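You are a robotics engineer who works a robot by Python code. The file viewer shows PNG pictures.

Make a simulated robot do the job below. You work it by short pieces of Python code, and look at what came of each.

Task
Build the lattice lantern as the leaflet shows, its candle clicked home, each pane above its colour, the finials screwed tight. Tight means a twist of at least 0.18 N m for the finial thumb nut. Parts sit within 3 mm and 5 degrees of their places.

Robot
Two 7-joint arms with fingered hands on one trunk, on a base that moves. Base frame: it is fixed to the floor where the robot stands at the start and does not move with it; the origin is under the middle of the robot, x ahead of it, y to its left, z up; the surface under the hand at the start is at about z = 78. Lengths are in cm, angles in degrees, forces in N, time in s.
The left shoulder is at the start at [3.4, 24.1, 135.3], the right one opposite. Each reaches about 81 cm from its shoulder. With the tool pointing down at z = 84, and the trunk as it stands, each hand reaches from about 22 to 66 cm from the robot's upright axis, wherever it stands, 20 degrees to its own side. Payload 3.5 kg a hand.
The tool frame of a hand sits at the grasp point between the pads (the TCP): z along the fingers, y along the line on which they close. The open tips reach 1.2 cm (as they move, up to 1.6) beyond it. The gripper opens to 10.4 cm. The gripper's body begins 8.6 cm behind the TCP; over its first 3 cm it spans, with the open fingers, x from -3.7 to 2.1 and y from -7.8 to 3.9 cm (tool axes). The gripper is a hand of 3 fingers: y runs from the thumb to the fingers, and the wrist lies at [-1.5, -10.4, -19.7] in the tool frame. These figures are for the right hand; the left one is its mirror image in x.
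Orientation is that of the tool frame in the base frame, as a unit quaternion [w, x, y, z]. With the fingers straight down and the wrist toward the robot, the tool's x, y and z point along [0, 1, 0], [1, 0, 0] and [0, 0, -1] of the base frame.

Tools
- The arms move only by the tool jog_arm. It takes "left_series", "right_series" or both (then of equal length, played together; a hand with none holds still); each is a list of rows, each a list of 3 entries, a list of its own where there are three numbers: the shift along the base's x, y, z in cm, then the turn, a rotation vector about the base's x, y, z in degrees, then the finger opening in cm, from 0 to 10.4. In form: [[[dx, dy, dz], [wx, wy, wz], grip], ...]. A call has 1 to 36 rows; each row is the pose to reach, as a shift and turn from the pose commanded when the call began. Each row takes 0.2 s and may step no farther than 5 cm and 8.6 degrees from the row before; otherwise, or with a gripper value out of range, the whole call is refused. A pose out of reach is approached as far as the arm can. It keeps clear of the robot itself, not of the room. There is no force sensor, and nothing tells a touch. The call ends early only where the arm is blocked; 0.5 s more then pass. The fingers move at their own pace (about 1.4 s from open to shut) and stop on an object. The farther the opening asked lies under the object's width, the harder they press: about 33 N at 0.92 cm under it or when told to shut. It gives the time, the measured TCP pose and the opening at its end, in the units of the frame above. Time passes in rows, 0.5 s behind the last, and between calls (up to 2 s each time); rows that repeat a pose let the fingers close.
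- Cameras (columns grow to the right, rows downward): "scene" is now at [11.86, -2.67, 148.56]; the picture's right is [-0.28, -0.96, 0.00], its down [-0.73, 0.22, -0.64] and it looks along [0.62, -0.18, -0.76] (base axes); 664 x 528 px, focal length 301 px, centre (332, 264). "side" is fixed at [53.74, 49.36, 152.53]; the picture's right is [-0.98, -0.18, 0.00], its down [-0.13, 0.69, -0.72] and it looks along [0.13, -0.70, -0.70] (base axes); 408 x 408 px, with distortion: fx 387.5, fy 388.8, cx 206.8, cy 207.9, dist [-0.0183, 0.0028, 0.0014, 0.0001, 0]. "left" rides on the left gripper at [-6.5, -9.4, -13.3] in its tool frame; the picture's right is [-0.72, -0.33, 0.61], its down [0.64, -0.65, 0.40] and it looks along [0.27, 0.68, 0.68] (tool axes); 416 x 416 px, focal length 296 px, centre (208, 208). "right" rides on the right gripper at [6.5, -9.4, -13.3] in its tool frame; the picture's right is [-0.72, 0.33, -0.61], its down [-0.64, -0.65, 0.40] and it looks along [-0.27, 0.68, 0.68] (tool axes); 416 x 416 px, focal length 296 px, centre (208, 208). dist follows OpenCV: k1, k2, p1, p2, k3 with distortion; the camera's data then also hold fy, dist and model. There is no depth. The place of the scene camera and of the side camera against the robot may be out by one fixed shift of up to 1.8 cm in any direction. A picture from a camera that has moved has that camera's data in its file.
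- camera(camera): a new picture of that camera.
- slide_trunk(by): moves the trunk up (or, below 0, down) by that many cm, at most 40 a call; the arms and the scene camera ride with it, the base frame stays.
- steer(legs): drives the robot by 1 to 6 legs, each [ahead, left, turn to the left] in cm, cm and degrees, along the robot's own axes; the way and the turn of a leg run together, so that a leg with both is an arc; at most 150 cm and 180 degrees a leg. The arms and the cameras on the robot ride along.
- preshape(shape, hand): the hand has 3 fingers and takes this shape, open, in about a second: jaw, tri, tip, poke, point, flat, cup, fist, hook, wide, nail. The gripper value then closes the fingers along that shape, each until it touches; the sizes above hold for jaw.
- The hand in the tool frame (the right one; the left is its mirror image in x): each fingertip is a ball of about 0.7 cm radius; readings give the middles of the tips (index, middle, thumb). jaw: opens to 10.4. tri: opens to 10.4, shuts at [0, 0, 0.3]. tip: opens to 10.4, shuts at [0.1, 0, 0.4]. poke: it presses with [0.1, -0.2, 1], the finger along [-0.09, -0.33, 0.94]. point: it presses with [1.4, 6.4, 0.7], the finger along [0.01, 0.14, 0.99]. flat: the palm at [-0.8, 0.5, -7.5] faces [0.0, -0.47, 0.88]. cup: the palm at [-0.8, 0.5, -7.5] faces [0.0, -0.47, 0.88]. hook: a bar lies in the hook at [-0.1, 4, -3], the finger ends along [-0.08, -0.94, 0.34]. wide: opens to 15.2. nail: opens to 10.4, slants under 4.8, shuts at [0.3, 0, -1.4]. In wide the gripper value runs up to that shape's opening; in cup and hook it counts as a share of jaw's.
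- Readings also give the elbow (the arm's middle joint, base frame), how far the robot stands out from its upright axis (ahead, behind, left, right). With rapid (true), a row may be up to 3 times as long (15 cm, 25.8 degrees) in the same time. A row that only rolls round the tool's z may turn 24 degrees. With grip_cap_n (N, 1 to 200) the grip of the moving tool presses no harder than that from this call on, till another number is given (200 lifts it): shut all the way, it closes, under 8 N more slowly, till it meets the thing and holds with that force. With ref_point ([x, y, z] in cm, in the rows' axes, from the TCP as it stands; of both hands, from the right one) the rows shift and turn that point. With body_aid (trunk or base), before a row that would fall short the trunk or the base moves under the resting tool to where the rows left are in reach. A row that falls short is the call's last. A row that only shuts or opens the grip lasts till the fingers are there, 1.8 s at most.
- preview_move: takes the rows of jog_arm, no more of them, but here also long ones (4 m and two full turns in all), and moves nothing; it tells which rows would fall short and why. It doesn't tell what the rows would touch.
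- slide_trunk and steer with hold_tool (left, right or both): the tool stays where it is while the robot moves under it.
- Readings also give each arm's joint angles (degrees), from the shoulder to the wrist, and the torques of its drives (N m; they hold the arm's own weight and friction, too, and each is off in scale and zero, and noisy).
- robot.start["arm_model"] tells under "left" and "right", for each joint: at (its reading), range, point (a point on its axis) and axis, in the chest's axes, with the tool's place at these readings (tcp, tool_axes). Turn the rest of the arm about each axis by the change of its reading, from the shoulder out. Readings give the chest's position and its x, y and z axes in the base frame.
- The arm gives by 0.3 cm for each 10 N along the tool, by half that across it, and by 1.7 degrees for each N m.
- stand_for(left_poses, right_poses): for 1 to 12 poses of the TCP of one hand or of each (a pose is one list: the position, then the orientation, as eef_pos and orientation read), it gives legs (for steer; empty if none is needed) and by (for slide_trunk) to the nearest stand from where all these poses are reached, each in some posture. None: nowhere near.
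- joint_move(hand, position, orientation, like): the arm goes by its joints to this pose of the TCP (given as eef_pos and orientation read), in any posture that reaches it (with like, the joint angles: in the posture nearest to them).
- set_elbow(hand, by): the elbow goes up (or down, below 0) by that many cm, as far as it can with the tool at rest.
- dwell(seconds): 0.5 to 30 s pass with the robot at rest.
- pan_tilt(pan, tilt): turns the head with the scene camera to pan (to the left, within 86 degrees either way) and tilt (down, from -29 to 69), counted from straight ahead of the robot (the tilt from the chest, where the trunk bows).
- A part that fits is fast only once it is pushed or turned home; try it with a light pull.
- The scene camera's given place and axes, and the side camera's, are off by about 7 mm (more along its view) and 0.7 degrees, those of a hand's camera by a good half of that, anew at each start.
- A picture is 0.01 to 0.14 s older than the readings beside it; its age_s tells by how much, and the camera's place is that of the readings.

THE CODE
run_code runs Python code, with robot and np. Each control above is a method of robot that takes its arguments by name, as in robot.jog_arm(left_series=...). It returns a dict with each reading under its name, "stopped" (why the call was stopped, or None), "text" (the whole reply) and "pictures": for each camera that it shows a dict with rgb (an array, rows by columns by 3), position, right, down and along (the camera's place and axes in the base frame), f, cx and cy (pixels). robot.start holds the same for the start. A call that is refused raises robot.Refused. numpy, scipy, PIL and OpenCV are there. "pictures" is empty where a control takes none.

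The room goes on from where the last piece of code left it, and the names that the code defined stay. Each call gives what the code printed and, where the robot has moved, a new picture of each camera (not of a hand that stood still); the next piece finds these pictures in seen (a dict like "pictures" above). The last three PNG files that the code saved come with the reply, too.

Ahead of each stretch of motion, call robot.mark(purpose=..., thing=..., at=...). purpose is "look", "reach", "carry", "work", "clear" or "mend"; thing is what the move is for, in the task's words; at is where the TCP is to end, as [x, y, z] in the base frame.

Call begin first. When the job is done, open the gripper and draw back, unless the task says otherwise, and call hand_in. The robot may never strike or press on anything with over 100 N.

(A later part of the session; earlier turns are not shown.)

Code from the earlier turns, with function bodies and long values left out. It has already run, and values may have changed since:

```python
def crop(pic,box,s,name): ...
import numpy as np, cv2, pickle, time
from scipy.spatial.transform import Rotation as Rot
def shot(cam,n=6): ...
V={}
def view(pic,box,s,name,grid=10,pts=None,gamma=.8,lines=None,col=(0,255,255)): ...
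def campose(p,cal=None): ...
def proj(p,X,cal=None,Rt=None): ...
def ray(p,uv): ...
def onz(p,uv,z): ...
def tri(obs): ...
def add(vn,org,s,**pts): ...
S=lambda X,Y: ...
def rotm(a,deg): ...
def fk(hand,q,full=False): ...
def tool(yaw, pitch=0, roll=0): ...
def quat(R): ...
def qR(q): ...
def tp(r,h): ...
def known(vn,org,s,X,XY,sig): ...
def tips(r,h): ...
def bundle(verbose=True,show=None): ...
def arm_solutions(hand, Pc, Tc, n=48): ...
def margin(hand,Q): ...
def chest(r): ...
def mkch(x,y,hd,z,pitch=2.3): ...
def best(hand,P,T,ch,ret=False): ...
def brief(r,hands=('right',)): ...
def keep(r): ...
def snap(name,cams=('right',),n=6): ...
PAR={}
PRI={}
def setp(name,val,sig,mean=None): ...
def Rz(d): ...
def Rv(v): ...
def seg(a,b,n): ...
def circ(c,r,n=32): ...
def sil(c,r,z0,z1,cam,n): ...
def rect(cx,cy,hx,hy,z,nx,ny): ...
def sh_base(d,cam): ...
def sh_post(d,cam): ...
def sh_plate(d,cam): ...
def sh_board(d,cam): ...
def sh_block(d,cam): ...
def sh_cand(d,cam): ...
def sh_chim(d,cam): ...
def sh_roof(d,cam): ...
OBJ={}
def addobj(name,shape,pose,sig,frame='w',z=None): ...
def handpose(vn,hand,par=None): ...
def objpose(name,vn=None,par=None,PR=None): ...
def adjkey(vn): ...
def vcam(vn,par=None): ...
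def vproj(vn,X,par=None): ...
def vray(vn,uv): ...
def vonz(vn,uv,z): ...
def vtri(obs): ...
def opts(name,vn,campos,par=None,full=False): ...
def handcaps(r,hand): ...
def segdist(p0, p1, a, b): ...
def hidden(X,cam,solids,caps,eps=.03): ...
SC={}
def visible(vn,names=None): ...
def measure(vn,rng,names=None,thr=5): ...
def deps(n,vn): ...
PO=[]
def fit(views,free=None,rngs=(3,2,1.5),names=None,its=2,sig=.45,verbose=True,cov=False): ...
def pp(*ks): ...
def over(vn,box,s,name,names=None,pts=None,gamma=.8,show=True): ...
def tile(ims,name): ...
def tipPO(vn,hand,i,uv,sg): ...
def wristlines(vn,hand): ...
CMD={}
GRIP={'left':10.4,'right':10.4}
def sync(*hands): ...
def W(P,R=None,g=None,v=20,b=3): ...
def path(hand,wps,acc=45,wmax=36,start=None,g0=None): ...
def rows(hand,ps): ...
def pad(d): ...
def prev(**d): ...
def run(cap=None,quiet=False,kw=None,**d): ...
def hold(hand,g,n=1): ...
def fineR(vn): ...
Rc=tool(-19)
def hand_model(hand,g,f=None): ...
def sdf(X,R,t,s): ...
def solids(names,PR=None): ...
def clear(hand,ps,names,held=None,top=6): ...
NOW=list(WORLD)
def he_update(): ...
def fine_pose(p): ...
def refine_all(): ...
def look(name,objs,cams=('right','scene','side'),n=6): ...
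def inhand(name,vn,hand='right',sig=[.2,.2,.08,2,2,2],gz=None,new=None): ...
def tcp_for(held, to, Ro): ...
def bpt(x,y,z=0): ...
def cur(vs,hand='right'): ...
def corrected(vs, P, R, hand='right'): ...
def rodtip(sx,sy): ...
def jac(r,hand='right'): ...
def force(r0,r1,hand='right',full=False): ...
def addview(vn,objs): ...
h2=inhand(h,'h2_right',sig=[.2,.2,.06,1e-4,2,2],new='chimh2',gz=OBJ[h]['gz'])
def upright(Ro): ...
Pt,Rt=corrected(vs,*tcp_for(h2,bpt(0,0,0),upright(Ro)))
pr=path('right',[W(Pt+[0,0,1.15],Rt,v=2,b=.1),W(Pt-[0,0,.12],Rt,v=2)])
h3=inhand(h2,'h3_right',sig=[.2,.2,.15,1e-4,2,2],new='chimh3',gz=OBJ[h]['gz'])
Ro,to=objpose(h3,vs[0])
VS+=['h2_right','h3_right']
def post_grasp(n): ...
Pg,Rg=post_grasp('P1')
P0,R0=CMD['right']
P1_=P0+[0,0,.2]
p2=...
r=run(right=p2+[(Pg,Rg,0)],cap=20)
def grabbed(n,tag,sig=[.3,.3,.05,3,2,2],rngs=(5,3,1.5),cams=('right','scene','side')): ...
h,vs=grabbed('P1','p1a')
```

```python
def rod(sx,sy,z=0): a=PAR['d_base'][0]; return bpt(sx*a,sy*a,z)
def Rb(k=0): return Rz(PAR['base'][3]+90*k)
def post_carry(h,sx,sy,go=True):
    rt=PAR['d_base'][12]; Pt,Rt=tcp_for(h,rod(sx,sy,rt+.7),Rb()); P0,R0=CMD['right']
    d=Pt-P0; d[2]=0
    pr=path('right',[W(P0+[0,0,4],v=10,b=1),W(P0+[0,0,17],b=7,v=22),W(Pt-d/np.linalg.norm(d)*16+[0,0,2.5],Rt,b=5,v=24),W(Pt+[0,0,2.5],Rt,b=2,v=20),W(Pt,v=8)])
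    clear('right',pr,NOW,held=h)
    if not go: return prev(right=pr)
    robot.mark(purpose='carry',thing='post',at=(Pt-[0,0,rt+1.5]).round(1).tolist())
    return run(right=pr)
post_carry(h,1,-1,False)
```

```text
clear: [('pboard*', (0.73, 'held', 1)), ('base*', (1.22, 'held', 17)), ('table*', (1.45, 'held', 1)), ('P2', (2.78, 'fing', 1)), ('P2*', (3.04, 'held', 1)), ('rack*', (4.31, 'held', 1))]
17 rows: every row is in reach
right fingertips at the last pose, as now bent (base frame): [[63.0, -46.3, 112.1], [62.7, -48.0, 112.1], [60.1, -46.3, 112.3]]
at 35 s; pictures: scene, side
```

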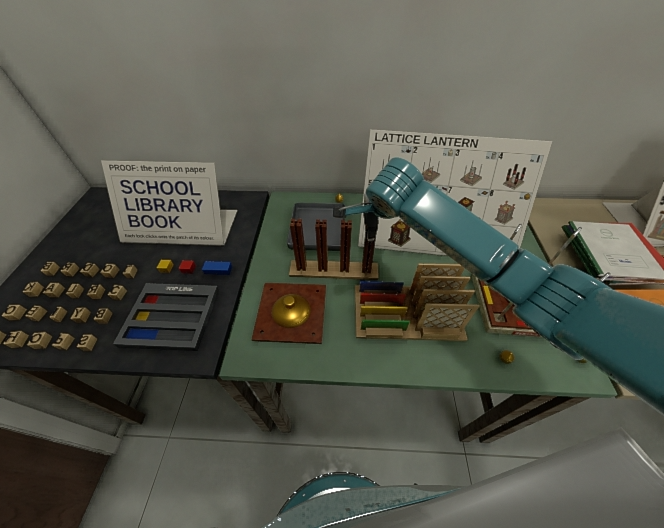

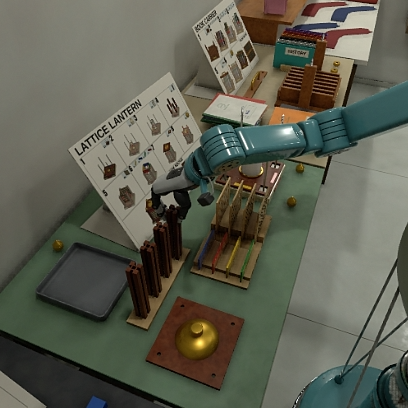

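```python
r=post_carry(h,1,-1)
def hover(h,tag,sig=[.2,.2,.05,3,3,3],rngs=(6,4,2.5,1.5),box=(0,150,266,416),s=4.5,cams=('right','scene','side'),extra=()):
    vs=look(tag,NOW,cams); hn=tag+'_h'; OBJ[hn]=dict(OBJ[h]); setp(hn,PAR[h],sig)
    for vn in vs: SC[vn]=NOW+[hn]
    fit(vs,free=lambda k:k.startswith('adj'),rngs=(4,2.5,1.5),names=NOW,verbose=False)
    fit(vs,free=lambda k:k.startswith('adj') or k==hn or k in extra,rngs=rngs); pp(hn,adjkey(vs[0]),*extra)
    report(hn,vs); over(vs[0],box,s,'a.png')
    return hn,vs
def report(hn,vs):
    P,R=cur(vs,V[vs[0]]['cam']); C=CMD[V[vs[0]]['cam']]
    print('true-cmd',P-C[0],np.degrees(Rot.from_matrix(R@C[1].T).as_rotvec()))
    Ro,to=objpose(hn,vs[0]); B,tb=objpose('base'); Rl=B.T@Ro
    print('in base: pos',np.round(B.T@(to-tb),3).tolist(),'yaw %.2f'%np.degrees(np.arctan2(Rl[1,0],Rl[0,0])),'lean',np.round(np.degrees(Rl[:2,2]),2))
def others(vs,hn,name='b.png',half=(22,30),s=10,at=None):
    ims=[]
    for vn in vs[1:]:
        c=vproj(vn,objpose(hn,vs[0])[1] if at is None else at); box=(c[0]-half[0],c[1]-half[1],c[0]+half[0],c[1]+half[1]); ims+=[over(vn,box,s,None)]
    tile(ims,name)
h,vs=hover(h,'p1b'); others(vs,h,half=(28,45))
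```

```text
clear: [('pboard*', (0.73, 'held', 1)), ('base*', (1.22, 'held', 17)), ('table*', (1.45, 'held', 1)), ('P2', (2.78, 'fing', 1)), ('P2*', (3.04, 'held', 1)), ('rack*', (4.31, 'held', 1))]
t=39.4 stopped=None 
 right P=[ 61.77 -46.72 112.37] yaw=-11.19 zaxis=[-0.015, 0.006, -1.0] w=1.48 tips=[[0.53, 1.31, 0.31], [-1.09, 1.34, 0.36], [-0.02, -1.49, 0.21]]
  q=[20.3, 64.8, 24.8, 89.3, 55.2, -91.3, 4.5] tau=[6.39, 12.85, 4.2, 3.42, -0.18, 0.71, -0.16] elbow=[28.67, -41.47, 116.65]
 robot=[11.0, 8.26, 8.3] chest=[13.73, 8.82, 127.44]
  err right [ 0.12 -0.15 -0.12] [-0.29 -0.08 -0.08]
fine right [ 61.69 -46.68 112.44] -cmd [ 0.04 -0.11 -0.05] [-0.24 -0.21 -0.05]
{'p1b_right': (211, 0.21), 'p1b_scene': (1586, 0.16), 'p1b_side': (1588, 0.16)}
p1b_h [-0.339, -0.017, -0.23, -1.893, -0.224, 0.007] +- [0.05, 0.03, 0.04, 0.51, 0.15, 0.24]
adj_right_39.40 [0.002, 0.012, 0.013, 0.079, -0.005, 0.017] +- [0.03, 0.03, 0.04, 0.06, 0.06, 0.08]
true-cmd [ 0.05 -0.1  -0.03] [-0.17 -0.21 -0.03]
in base: pos [5.65, -5.873, 17.809] yaw -0.10 lean [ 0.82 -0.05]
at 39 s; pictures: scene, right, side, a.png, b.png
```

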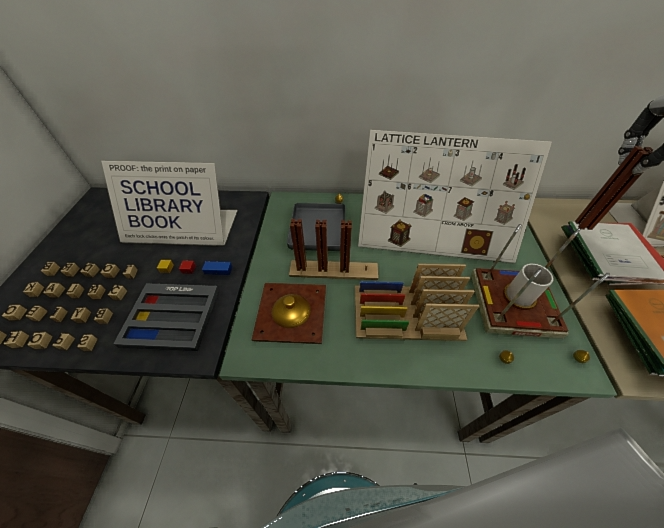

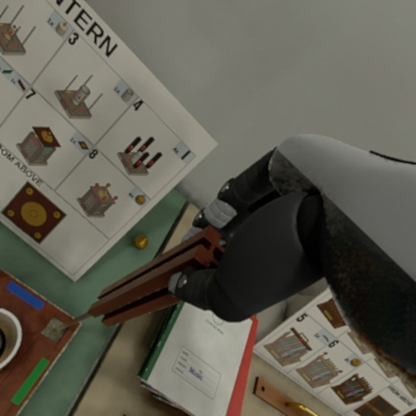

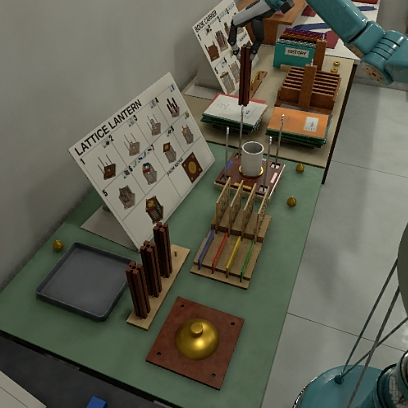

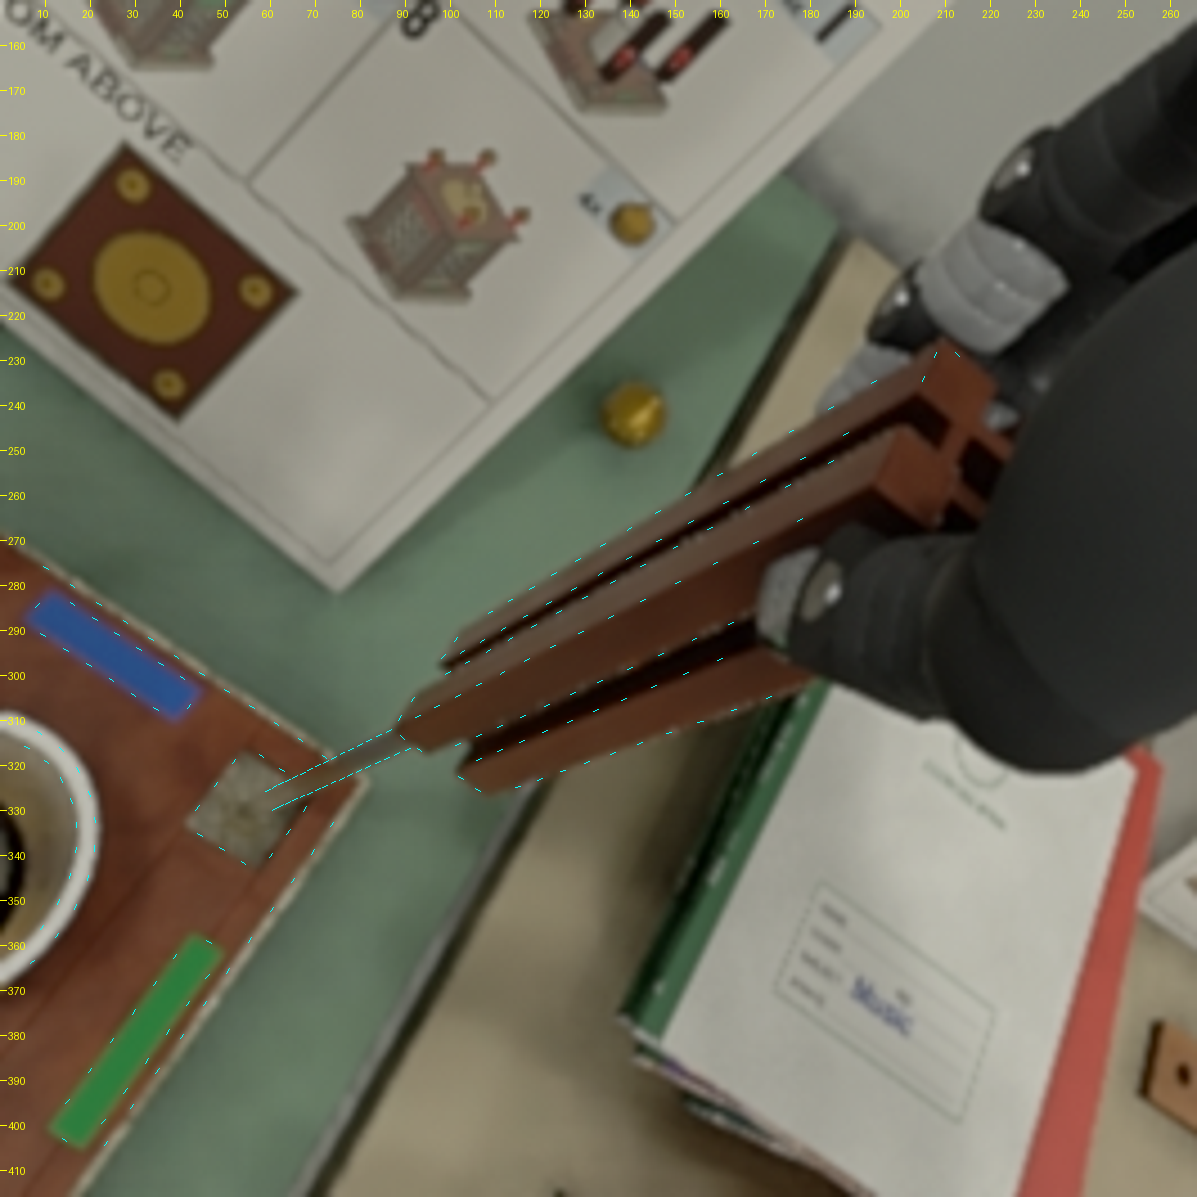

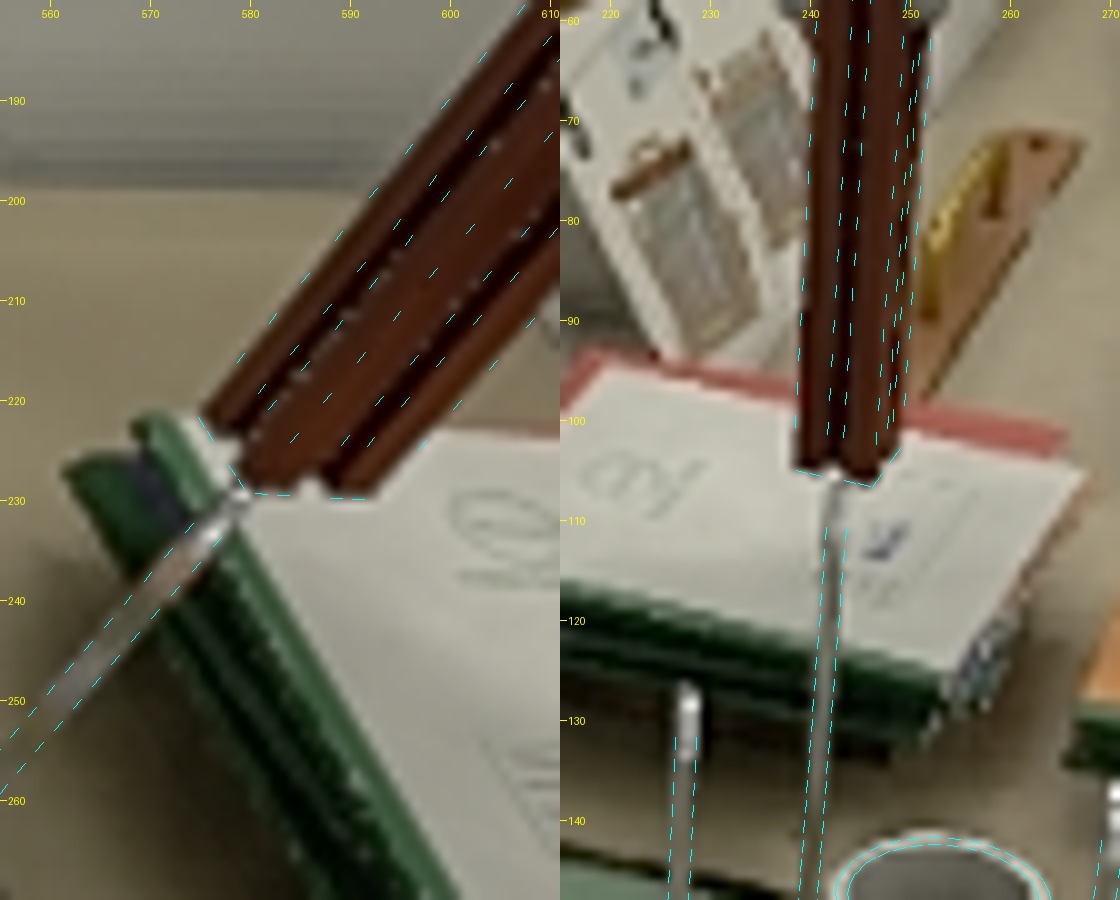

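```python
VS+=['p1a_right']+vs
fit(VS,rngs=(1.5,1.5),verbose=False); pp('cal_right','cal_scene','cal_side','base','d_post','d_base',h); report(h,vs)
def goto(h,vs,to,Ro): return corrected(vs,*tcp_for(h,to,Ro),hand=V[vs[0]]['cam'])
rt=PAR['d_base'][12]
Pt,Rt=goto(h,vs,rod(1,-1,rt),Rb()); print(Pt-CMD['right'][0])
pr=path('right',[W(Pt+[0,0,.45],Rt,v=2,b=.05),W(Pt-[0,0,.6],Rt,v=1.8)])
r=run(right=pr); print(force(V[vs[0]]['r'],r))
h,vs=hover(h,'p1c',rngs=(3,2,1.5)); others(vs,h,half=(28,45))
```

```text
cal_right [0.379, 0.159, -0.559, -0.145, 0.191, 0.42] +- [0.04, 0.04, 0.05, 0.05, 0.05, 0.05]
cal_scene [-0.7, 0.517, -0.408, -0.575, -0.76, -0.18] +- [0.08, 0.08, 0.07, 0.06, 0.07, 0.06]
cal_side [-0.123, 0.558, -1.338, 0.109, 0.167, -0.185] +- [0.1, 0.08, 0.1, 0.04, 0.05, 0.05]
base [56.948, -39.581, 81.11, -13.007, 0.0, 0.0] +- [0.04, 0.04, 0.04, 0.06, 0.0, 0.0]
d_post [1.171, 0.239, 0.618, 0.333, 15.94] +- [0.0, 0.0, 0.01, 0.01, 0.03]
d_base [5.791, 7.977, 1.258, 7.068, 2.524, 0.527, 3.515, 3.042, 0.823, 1.902, 0.273, 0.275, 17.091, 0.7] +- [0.01, 0.01, 0.01, 0.01, 0.01, 0.01, 0.01, 0.01, 0.02, 0.02, 0.04, 0.0, 0.03, 0.0]
p1b_h [-0.388, -0.011, -0.243, -2.002, -0.223, -0.033] +- [0.06, 0.05, 0.04, 0.52, 0.15, 0.25]
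true-cmd [ 0.06 -0.12 -0.05] [-0.19 -0.2  -0.04]
in base: pos [5.661, -5.876, 17.816] yaw -0.15 lean [ 0.78 -0.02]
[-0.03  0.1  -0.72]
t=40.4 stopped=None 
 right P=[ 61.61 -46.56 111.12] yaw=-11.28 zaxis=[-0.004, 0.005, -1.0] w=1.48 tips=[[0.53, 1.31, 0.31], [-1.09, 1.34, 0.36], [-0.02, -1.49, 0.21]]
  q=[17.4, 62.7, 27.2, 90.8, 53.9, -90.3, 4.2] tau=[5.77, 13.1, 4.66, 3.79, -0.17, 0.65, -0.2] elbow=[28.41, -41.3, 115.58]
 robot=[11.0, 8.26, 8.3] chest=[13.74, 8.81, 127.44]
  err right [-0.   -0.09 -0.05] [-0.15  0.03 -0.32]
(array([-0.77,  0.06,  0.66]), array([-0.75, -0.01,  0.27,  0.27,  0.01,  0.02, -0.03]))
fine right [ 61.64 -46.64 111.07] -cmd [ 0.03 -0.17 -0.1 ] [-0.12  0.17 -0.18]
{'p1c_right': (215, 0.19), 'p1c_scene': (1566, 0.15), 'p1c_side': (1582, 0.16)}
p1c_h [-0.446, 0.013, -0.213, -2.26, -0.327, -0.808] +- [0.05, 0.03, 0.04, 0.5, 0.14, 0.24]
adj_right_40.40 [-0.045, 0.051, 0.044, 0.044, -0.012, -0.001] +- [0.02, 0.03, 0.04, 0.06, 0.06, 0.08]
true-cmd [-0.02 -0.12 -0.05] [-0.07  0.16 -0.18]
in base: pos [5.747, -5.796, 16.52] yaw -0.40 lean [-0.39  0.08]
at 40 s; pictures: scene, right, side, a.png, b.png
```

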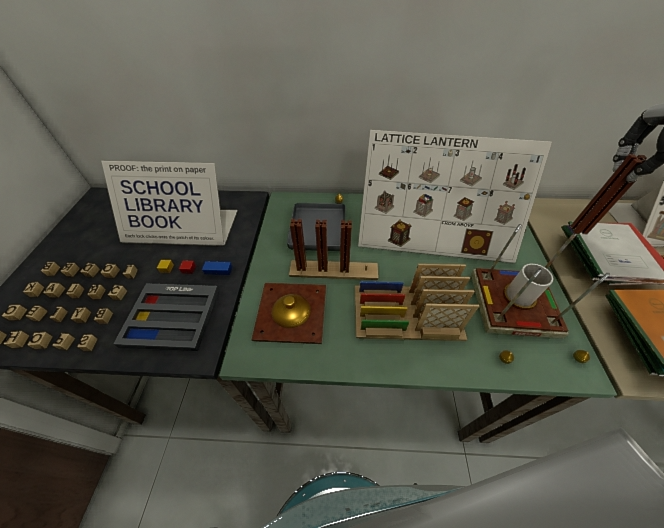

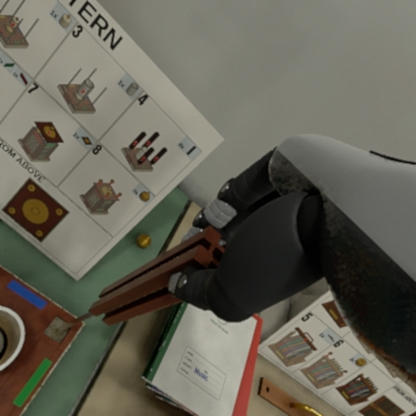

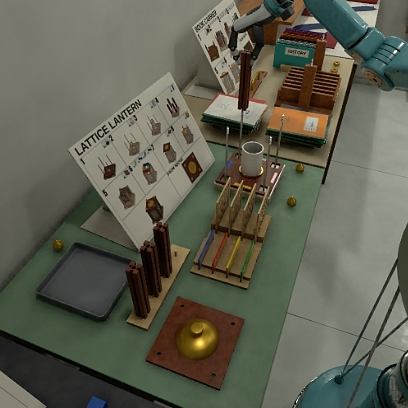

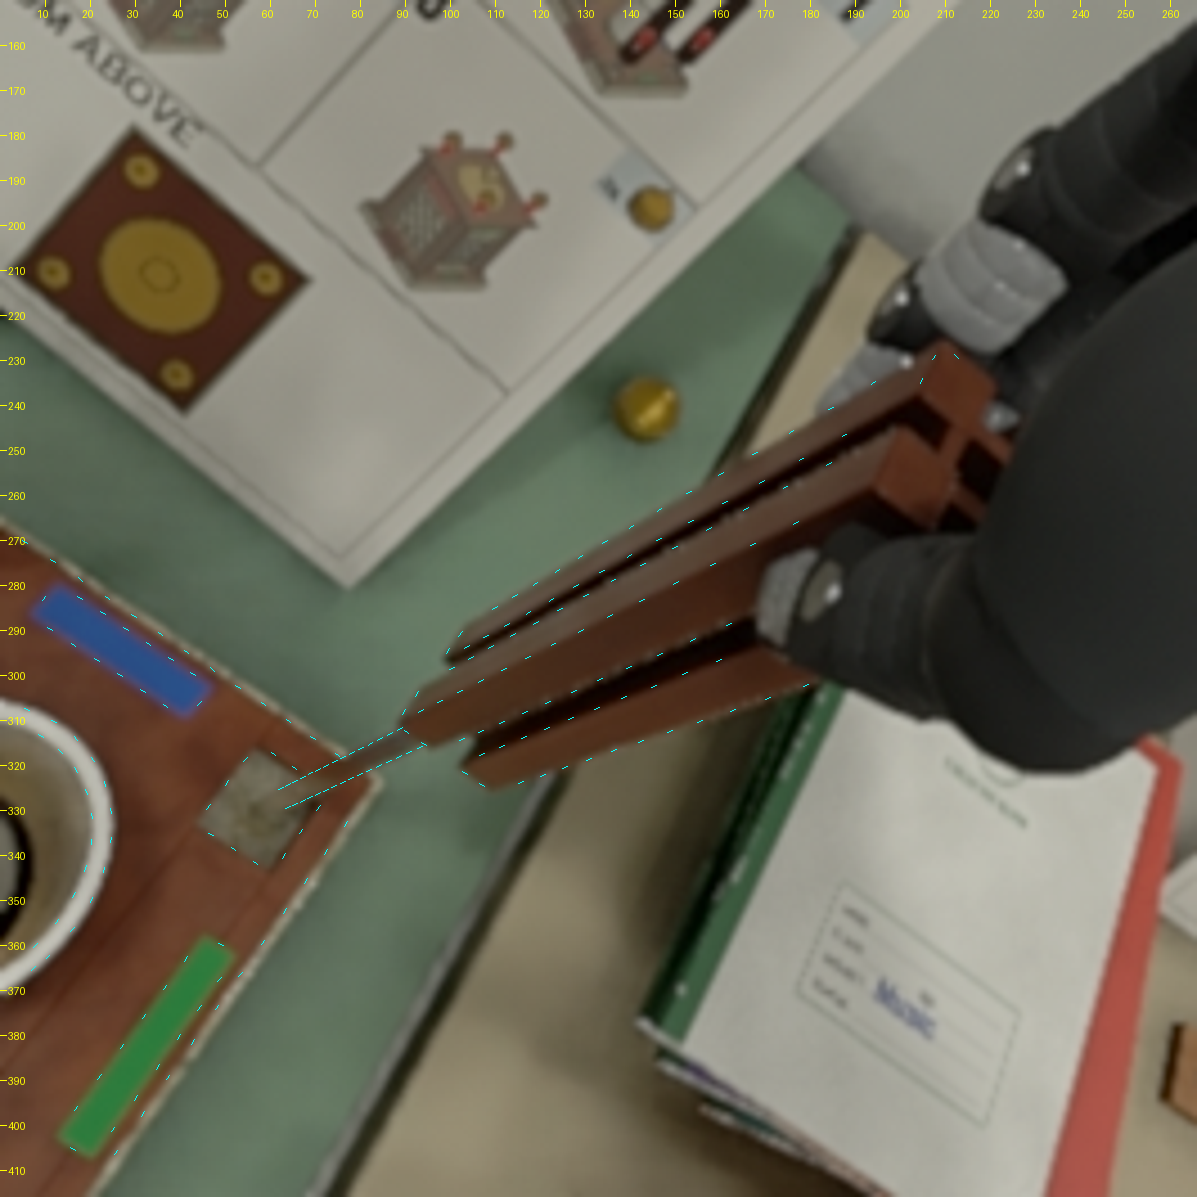

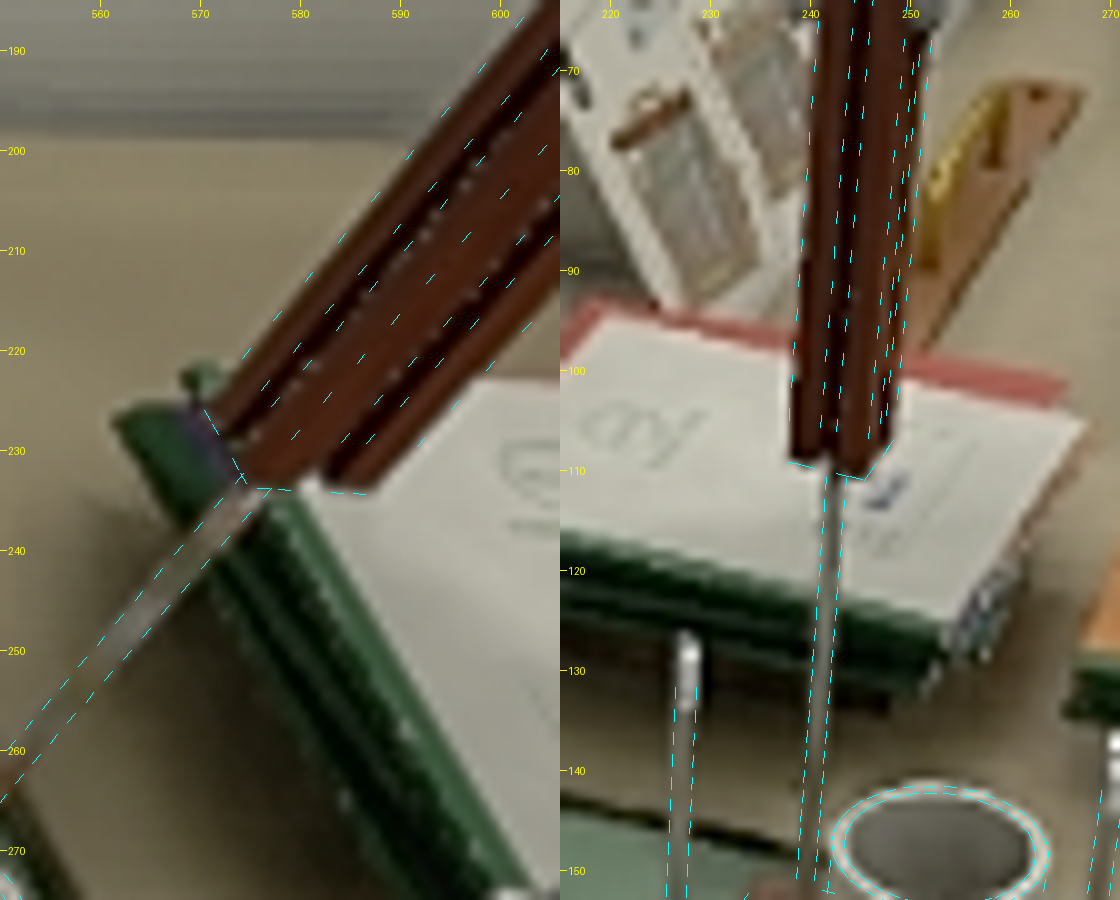

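```python
def post_seat(h,vs,sx,sy,depth=.8,over_=.15):
    Pt,Rt=goto(h,vs,rod(sx,sy,-depth),Rb()); P0=CMD['right'][0]
    pr=path('right',[W([Pt[0],Pt[1],P0[2]-2],Rt,v=7,b=.5),W(Pt+[0,0,1.6],v=11,b=.3),W(Pt-[0,0,over_],v=2.5)])
    clear('right',pr,NOW,top=3)
    return run(right=pr)
r0=r; r=post_seat(h,vs,1,-1); print(force(r0,r))
h,vs=hover(h,'p1d',sig=[.2,.2,.15,3,3,3],rngs=(4,2,1.5),box=(0,100,316,416),s=4); others(vs,h,half=(28,45))
```

```text
clear: [('base', (-0.8, 'thumb', 12)), ('chimB', (5.34, 'thumb', 12)), ('leaflet', (10.56, 'fing', 12))]
t=43.0 stopped=None 
 right P=[ 61.76 -46.56  93.88] yaw=-10.87 zaxis=[-0.0, 0.01, -1.0] w=1.48 tips=[[0.43, 1.16, 0.3], [-1.05, 1.2, 0.28], [-0.02, -1.49, 0.21]]
  q=[6.0, 47.4, 27.0, 83.8, 45.8, -69.6, -4.7] tau=[4.4, 10.77, 3.7, 4.13, -0.25, 0.36, -0.19] elbow=[25.24, -37.29, 107.74]
 robot=[11.0, 8.26, 8.3] chest=[13.73, 8.82, 127.45]
  err right [ 0.02 -0.05  0.18] [-0.   -0.53 -0.31]
(array([ 0.38,  0.51, -3.23]), array([-0.3 , -0.96,  0.03,  1.09, -0.13, -0.  ,  0.02]))
fine right [ 61.86 -46.48  93.88] -cmd [0.12 0.03 0.18] [ 0.19 -0.58 -0.19]
{'p1d_right': (210, 0.18), 'p1d_scene': (1507, 0.15), 'p1d_side': (1512, 0.16)}
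p1d_h [-0.458, -0.011, -0.173, -1.949, -0.667, -0.349] +- [0.06, 0.03, 0.08, 0.64, 0.33, 0.52]
adj_right_43.00 [-0.098, -0.124, 0.017, -0.029, 0.082, 0.047] +- [0.02, 0.01, 0.03, 0.06, 0.06, 0.06]
true-cmd [ 0.02 -0.1   0.2 ] [ 0.16 -0.49 -0.14]
in base: pos [5.849, -5.779, -0.661] yaw 0.35 lean [-0.13 -0.04]
at 43 s; pictures: scene, right, side, a.png, b.png
```

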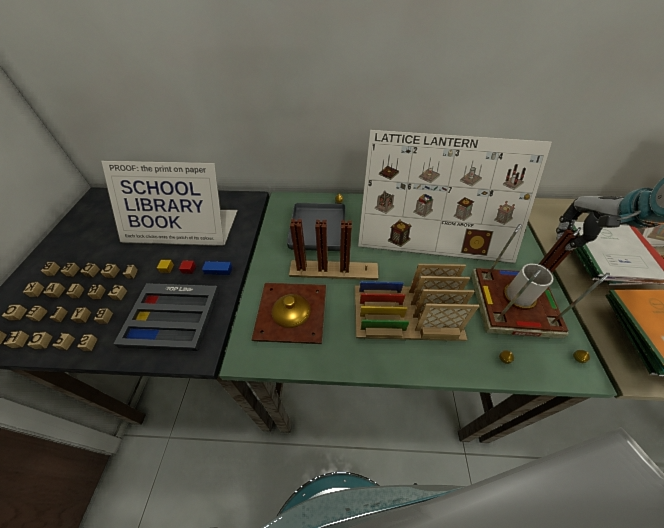

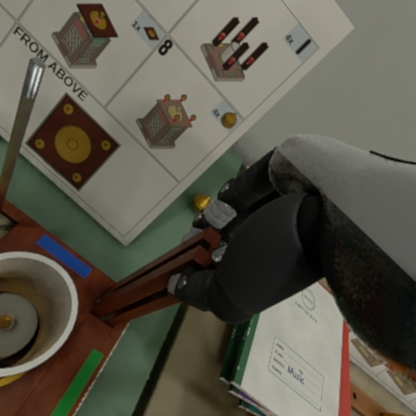

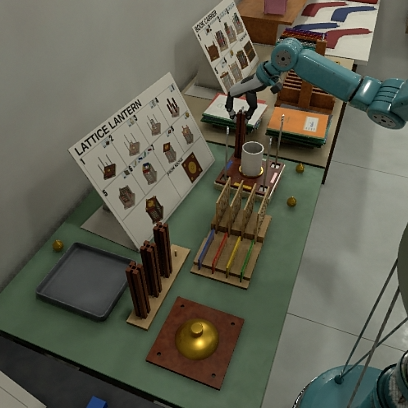

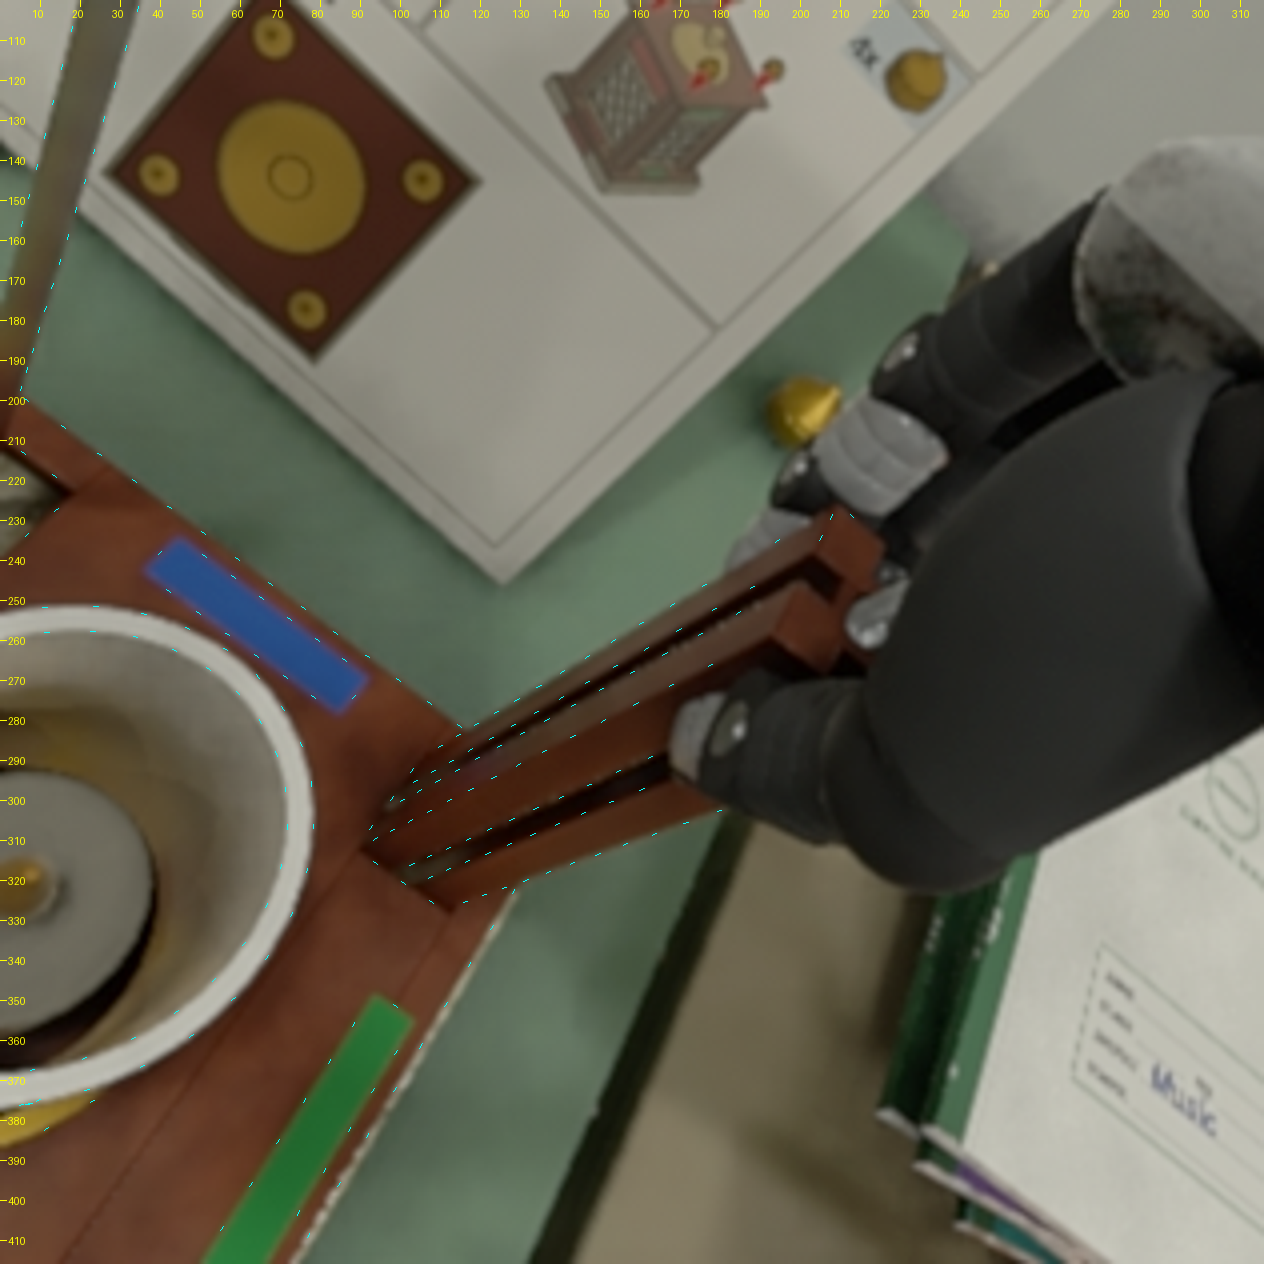

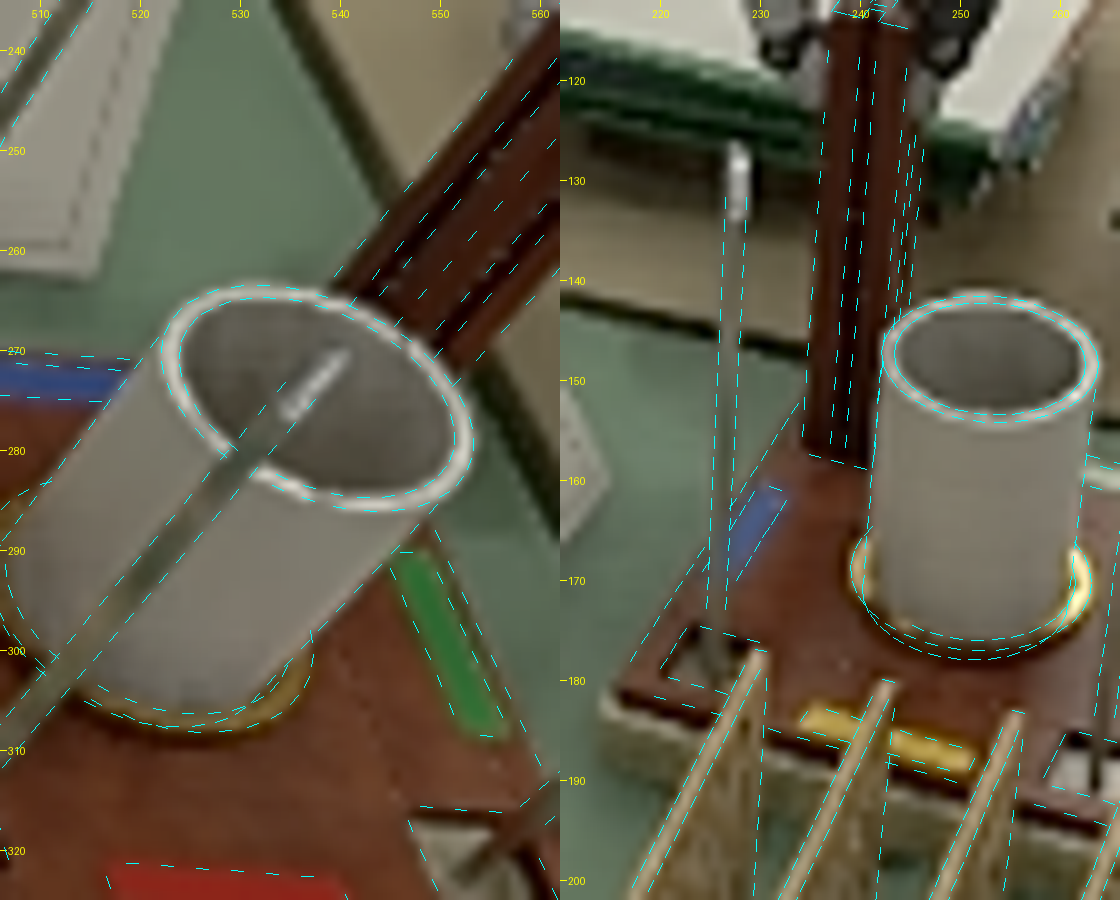

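```python
for z in(-.6,-.7,-.8,-.9): print(z,vproj('c3_right',rod(-1,1,z)),vproj('c3_right',rod(1,1,z)))
print('seen',(20.5,331.3),(465/4,120+265/4))
def placed(name,shape,to,yaw,sig=[.05,.05,.1,1.5,.25,.25]):
    addobj(name,shape,[*to,yaw,0,0],sig); NOW.append(name)
placed('Q_BR','post',rod(1,-1,-.72),PAR['base'][3])
def post_grasp(n):
    R,t=objpose(n); Rg=tool(PAR['pboard'][3]+1); return t+[0,0,PAR['d_post'][4]-2.15]+Rg@np.array([.1,.33,0]),Rg
def release(thing,g,dz=.2):
    P0,R0=CMD['right']; P1_=P0+[0,0,dz]
    robot.mark(purpose='clear',thing=thing,at=P1_.round(1).tolist())
    return run(right=[(P1_,R0,GRIP['right']),(P1_,R0,g)],quiet=True)
def next_post(n,tag):
    release('post',4.4); Pg,Rg=post_grasp(n); P0,R0=CMD['right']
    p2=path('right',[W([P0[0],P0[1],104],g=4.4,b=3.5,v=18),W([Pg[0],Pg[1],104],Rg,g=4.4,b=6,v=24),W(Pg+[0,0,4],Rg,g=4.4,v=16,b=1),W(Pg,v=8)])
    clear('right',p2,NOW)
    robot.mark(purpose='reach',thing='post',at=Pg.round(1).tolist())
    r=run(right=p2+[(Pg,Rg,0)],cap=20)
    h,vs=grabbed(n,tag); over(vs[0],(0,100,316,416),3,'a.png'); return h,vs
h,vs=next_post('P2','p2a')
```

```text
-0.6 [ 18.93 332.44] [115.42 186.62]
-0.7 [ 18.59 332.69] [114.91 187.2 ]
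-0.8 [ 18.26 332.92] [114.41 187.78]
-0.9 [ 17.93 333.16] [113.91 188.36]
seen (20.5, 331.3) (116.25, 186.25)
clear: [('Q_BR', (0.51, 'thumb', 2)), ('P2', (0.58, 'thumb', 17)), ('base', (0.84, 'thumb', 1)), ('P3', (3.28, 'thumb', 18)), ('chimB', (5.09, 'thumb', 1)), ('P4', (8.42, 'thumb', 18))]
t=50.5 stopped=None 
 right P=[72.89 -1.1  92.79] yaw=-9.49 zaxis=[0.003, -0.0, -1.0] w=2.24 tips=[[0.58, 1.4, 0.37], [-1.07, 1.66, 0.39], [-0.02, -1.98, 0.29]]
  q=[44.2, 13.3, -33.9, 81.8, 4.4, -83.3, 46.8] tau=[12.94, 0.39, 2.74, 5.09, -0.45, 0.43, -0.14] elbow=[40.55, -17.34, 106.04]
 robot=[11.0, 8.26, 8.3] chest=[13.74, 8.81, 127.44]
  err right [-0.14 -0.15  0.06] [-0.01 -0.16  0.13]
fine right [72.82 -1.06 92.84] -cmd [-0.21 -0.11  0.11] [ 0.02 -0.13  0.04]
{'p2a_right': (303, 0.18), 'p2a_scene': (973, 0.2), 'p2a_side': (1028, 0.16)}
P2h [-0.458, 0.147, -0.279, -3.796, -0.104, -0.826] +- [0.04, 0.02, 0.04, 0.67, 0.14, 0.24]
adj_right_50.50 [0.063, -0.089, -0.069, 0.006, -0.03, 0.01] +- [0.02, 0.01, 0.02, 0.04, 0.06, 0.06]
true-cmd [-0.14 -0.2   0.04]
at 50 s; pictures: scene, right, side, a.png
```

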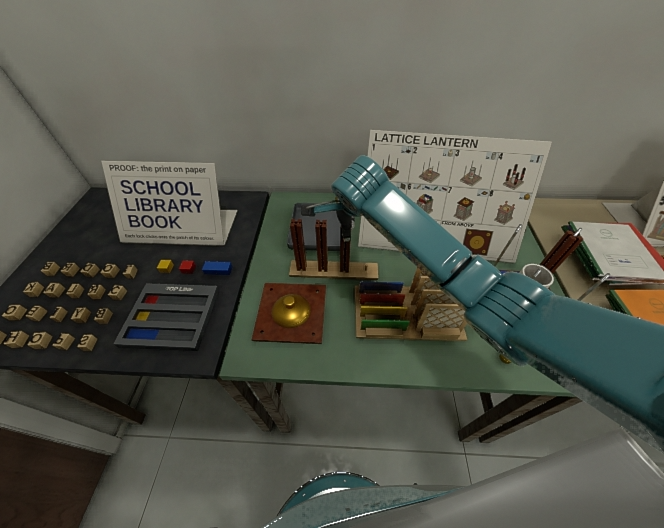

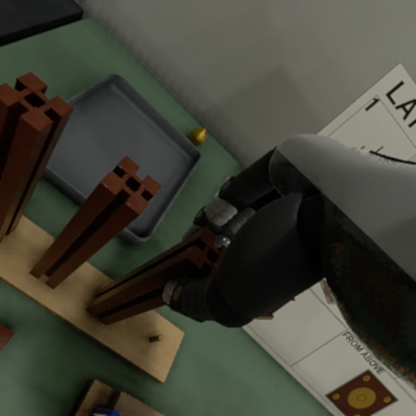

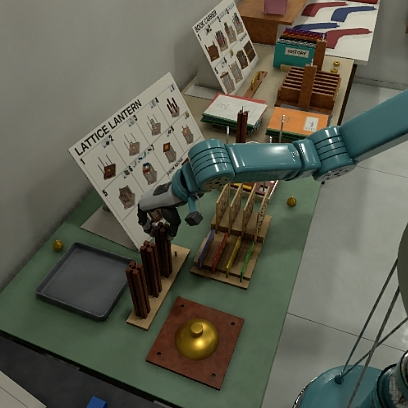

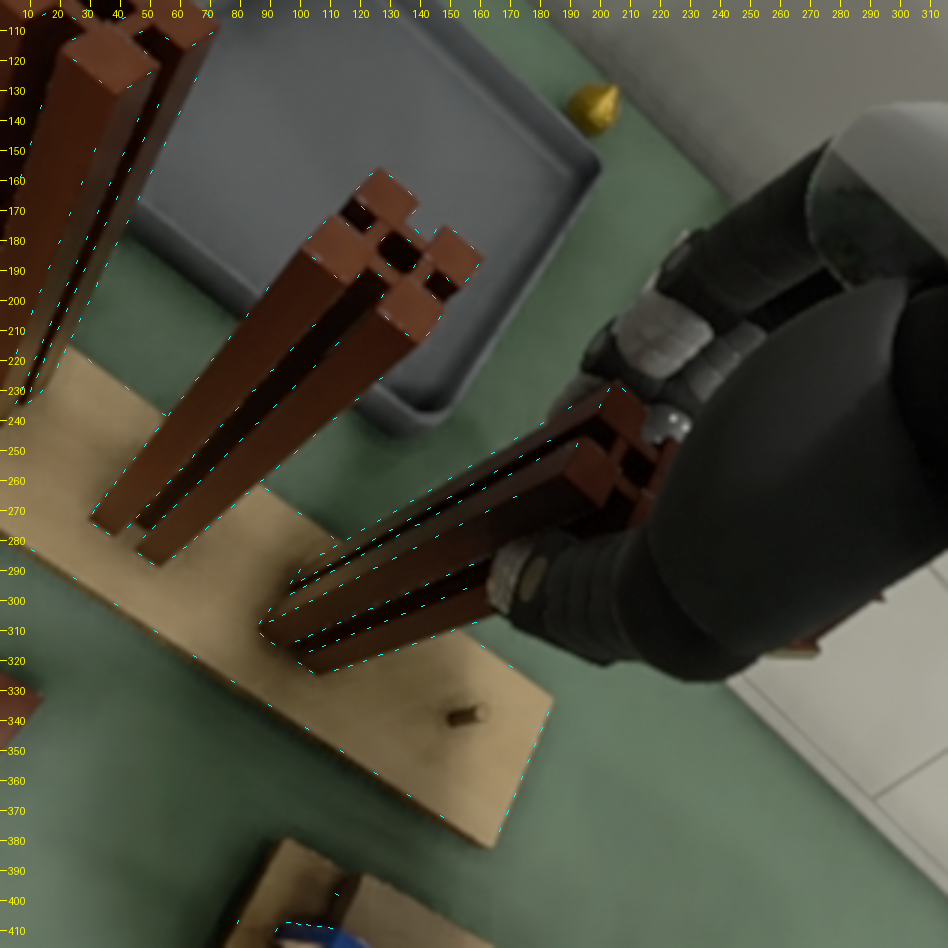

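```python
PAR[h][4:6]=[-.1,-.1]
r=post_carry(h,1,1)
h,vs=hover(h,'p2b',sig=[.3,.3,.06,4,3,3]); others(vs,h,half=(28,45))
```

```text
clear: [('pboard*', (0.61, 'held', 1)), ('base*', (1.22, 'held', 15)), ('table*', (1.31, 'held', 1)), ('P3', (2.89, 'fing', 1)), ('P3*', (2.93, 'held', 1)), ('rack*', (4.81, 'held', 1))]
t=54.0 stopped=None 
 right P=[ 64.19 -35.66 112.63] yaw=-9.49 zaxis=[0.003, -0.0, -1.0] w=0.85 tips=[[0.61, 1.0, 0.43], [-1.06, 0.92, 0.24], [0.02, -1.19, 0.22]]
  q=[29.8, 63.5, 6.7, 103.6, 53.1, -92.9, 23.1] tau=[8.05, 10.47, 5.04, 2.84, -0.34, 0.57, -0.1] elbow=[31.12, -40.5, 116.56]
 robot=[11.0, 8.26, 8.3] chest=[13.83, 8.74, 127.41]
  err right [-0.13 -0.2  -0.08] [-0.13 -0.24 -0.28]
fine right [ 64.32 -35.64 112.59] -cmd [ 0.   -0.18 -0.12] [-0.08 -0.33 -0.31]
{'p2b_right': (346, 0.39), 'p2b_scene': (1509, 0.2), 'p2b_side': (1523, 0.19)}
p2b_h [-0.393, 0.039, -0.272, -5.122, 0.635, 0.916] +- [0.05, 0.04, 0.05, 0.92, 0.22, 0.29]
adj_right_54.00 [0.022, 0.044, -0.015, 0.066, -0.018, 0.174] +- [0.03, 0.03, 0.04, 0.06, 0.05, 0.07]
true-cmd [ 0.02 -0.13 -0.14] [-0.02 -0.35 -0.13]
in base: pos [5.762, 5.758, 17.662] yaw -1.45 lean [ 0.65 -0.82]
at 54 s; pictures: scene, right, side, a.png, b.png
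```

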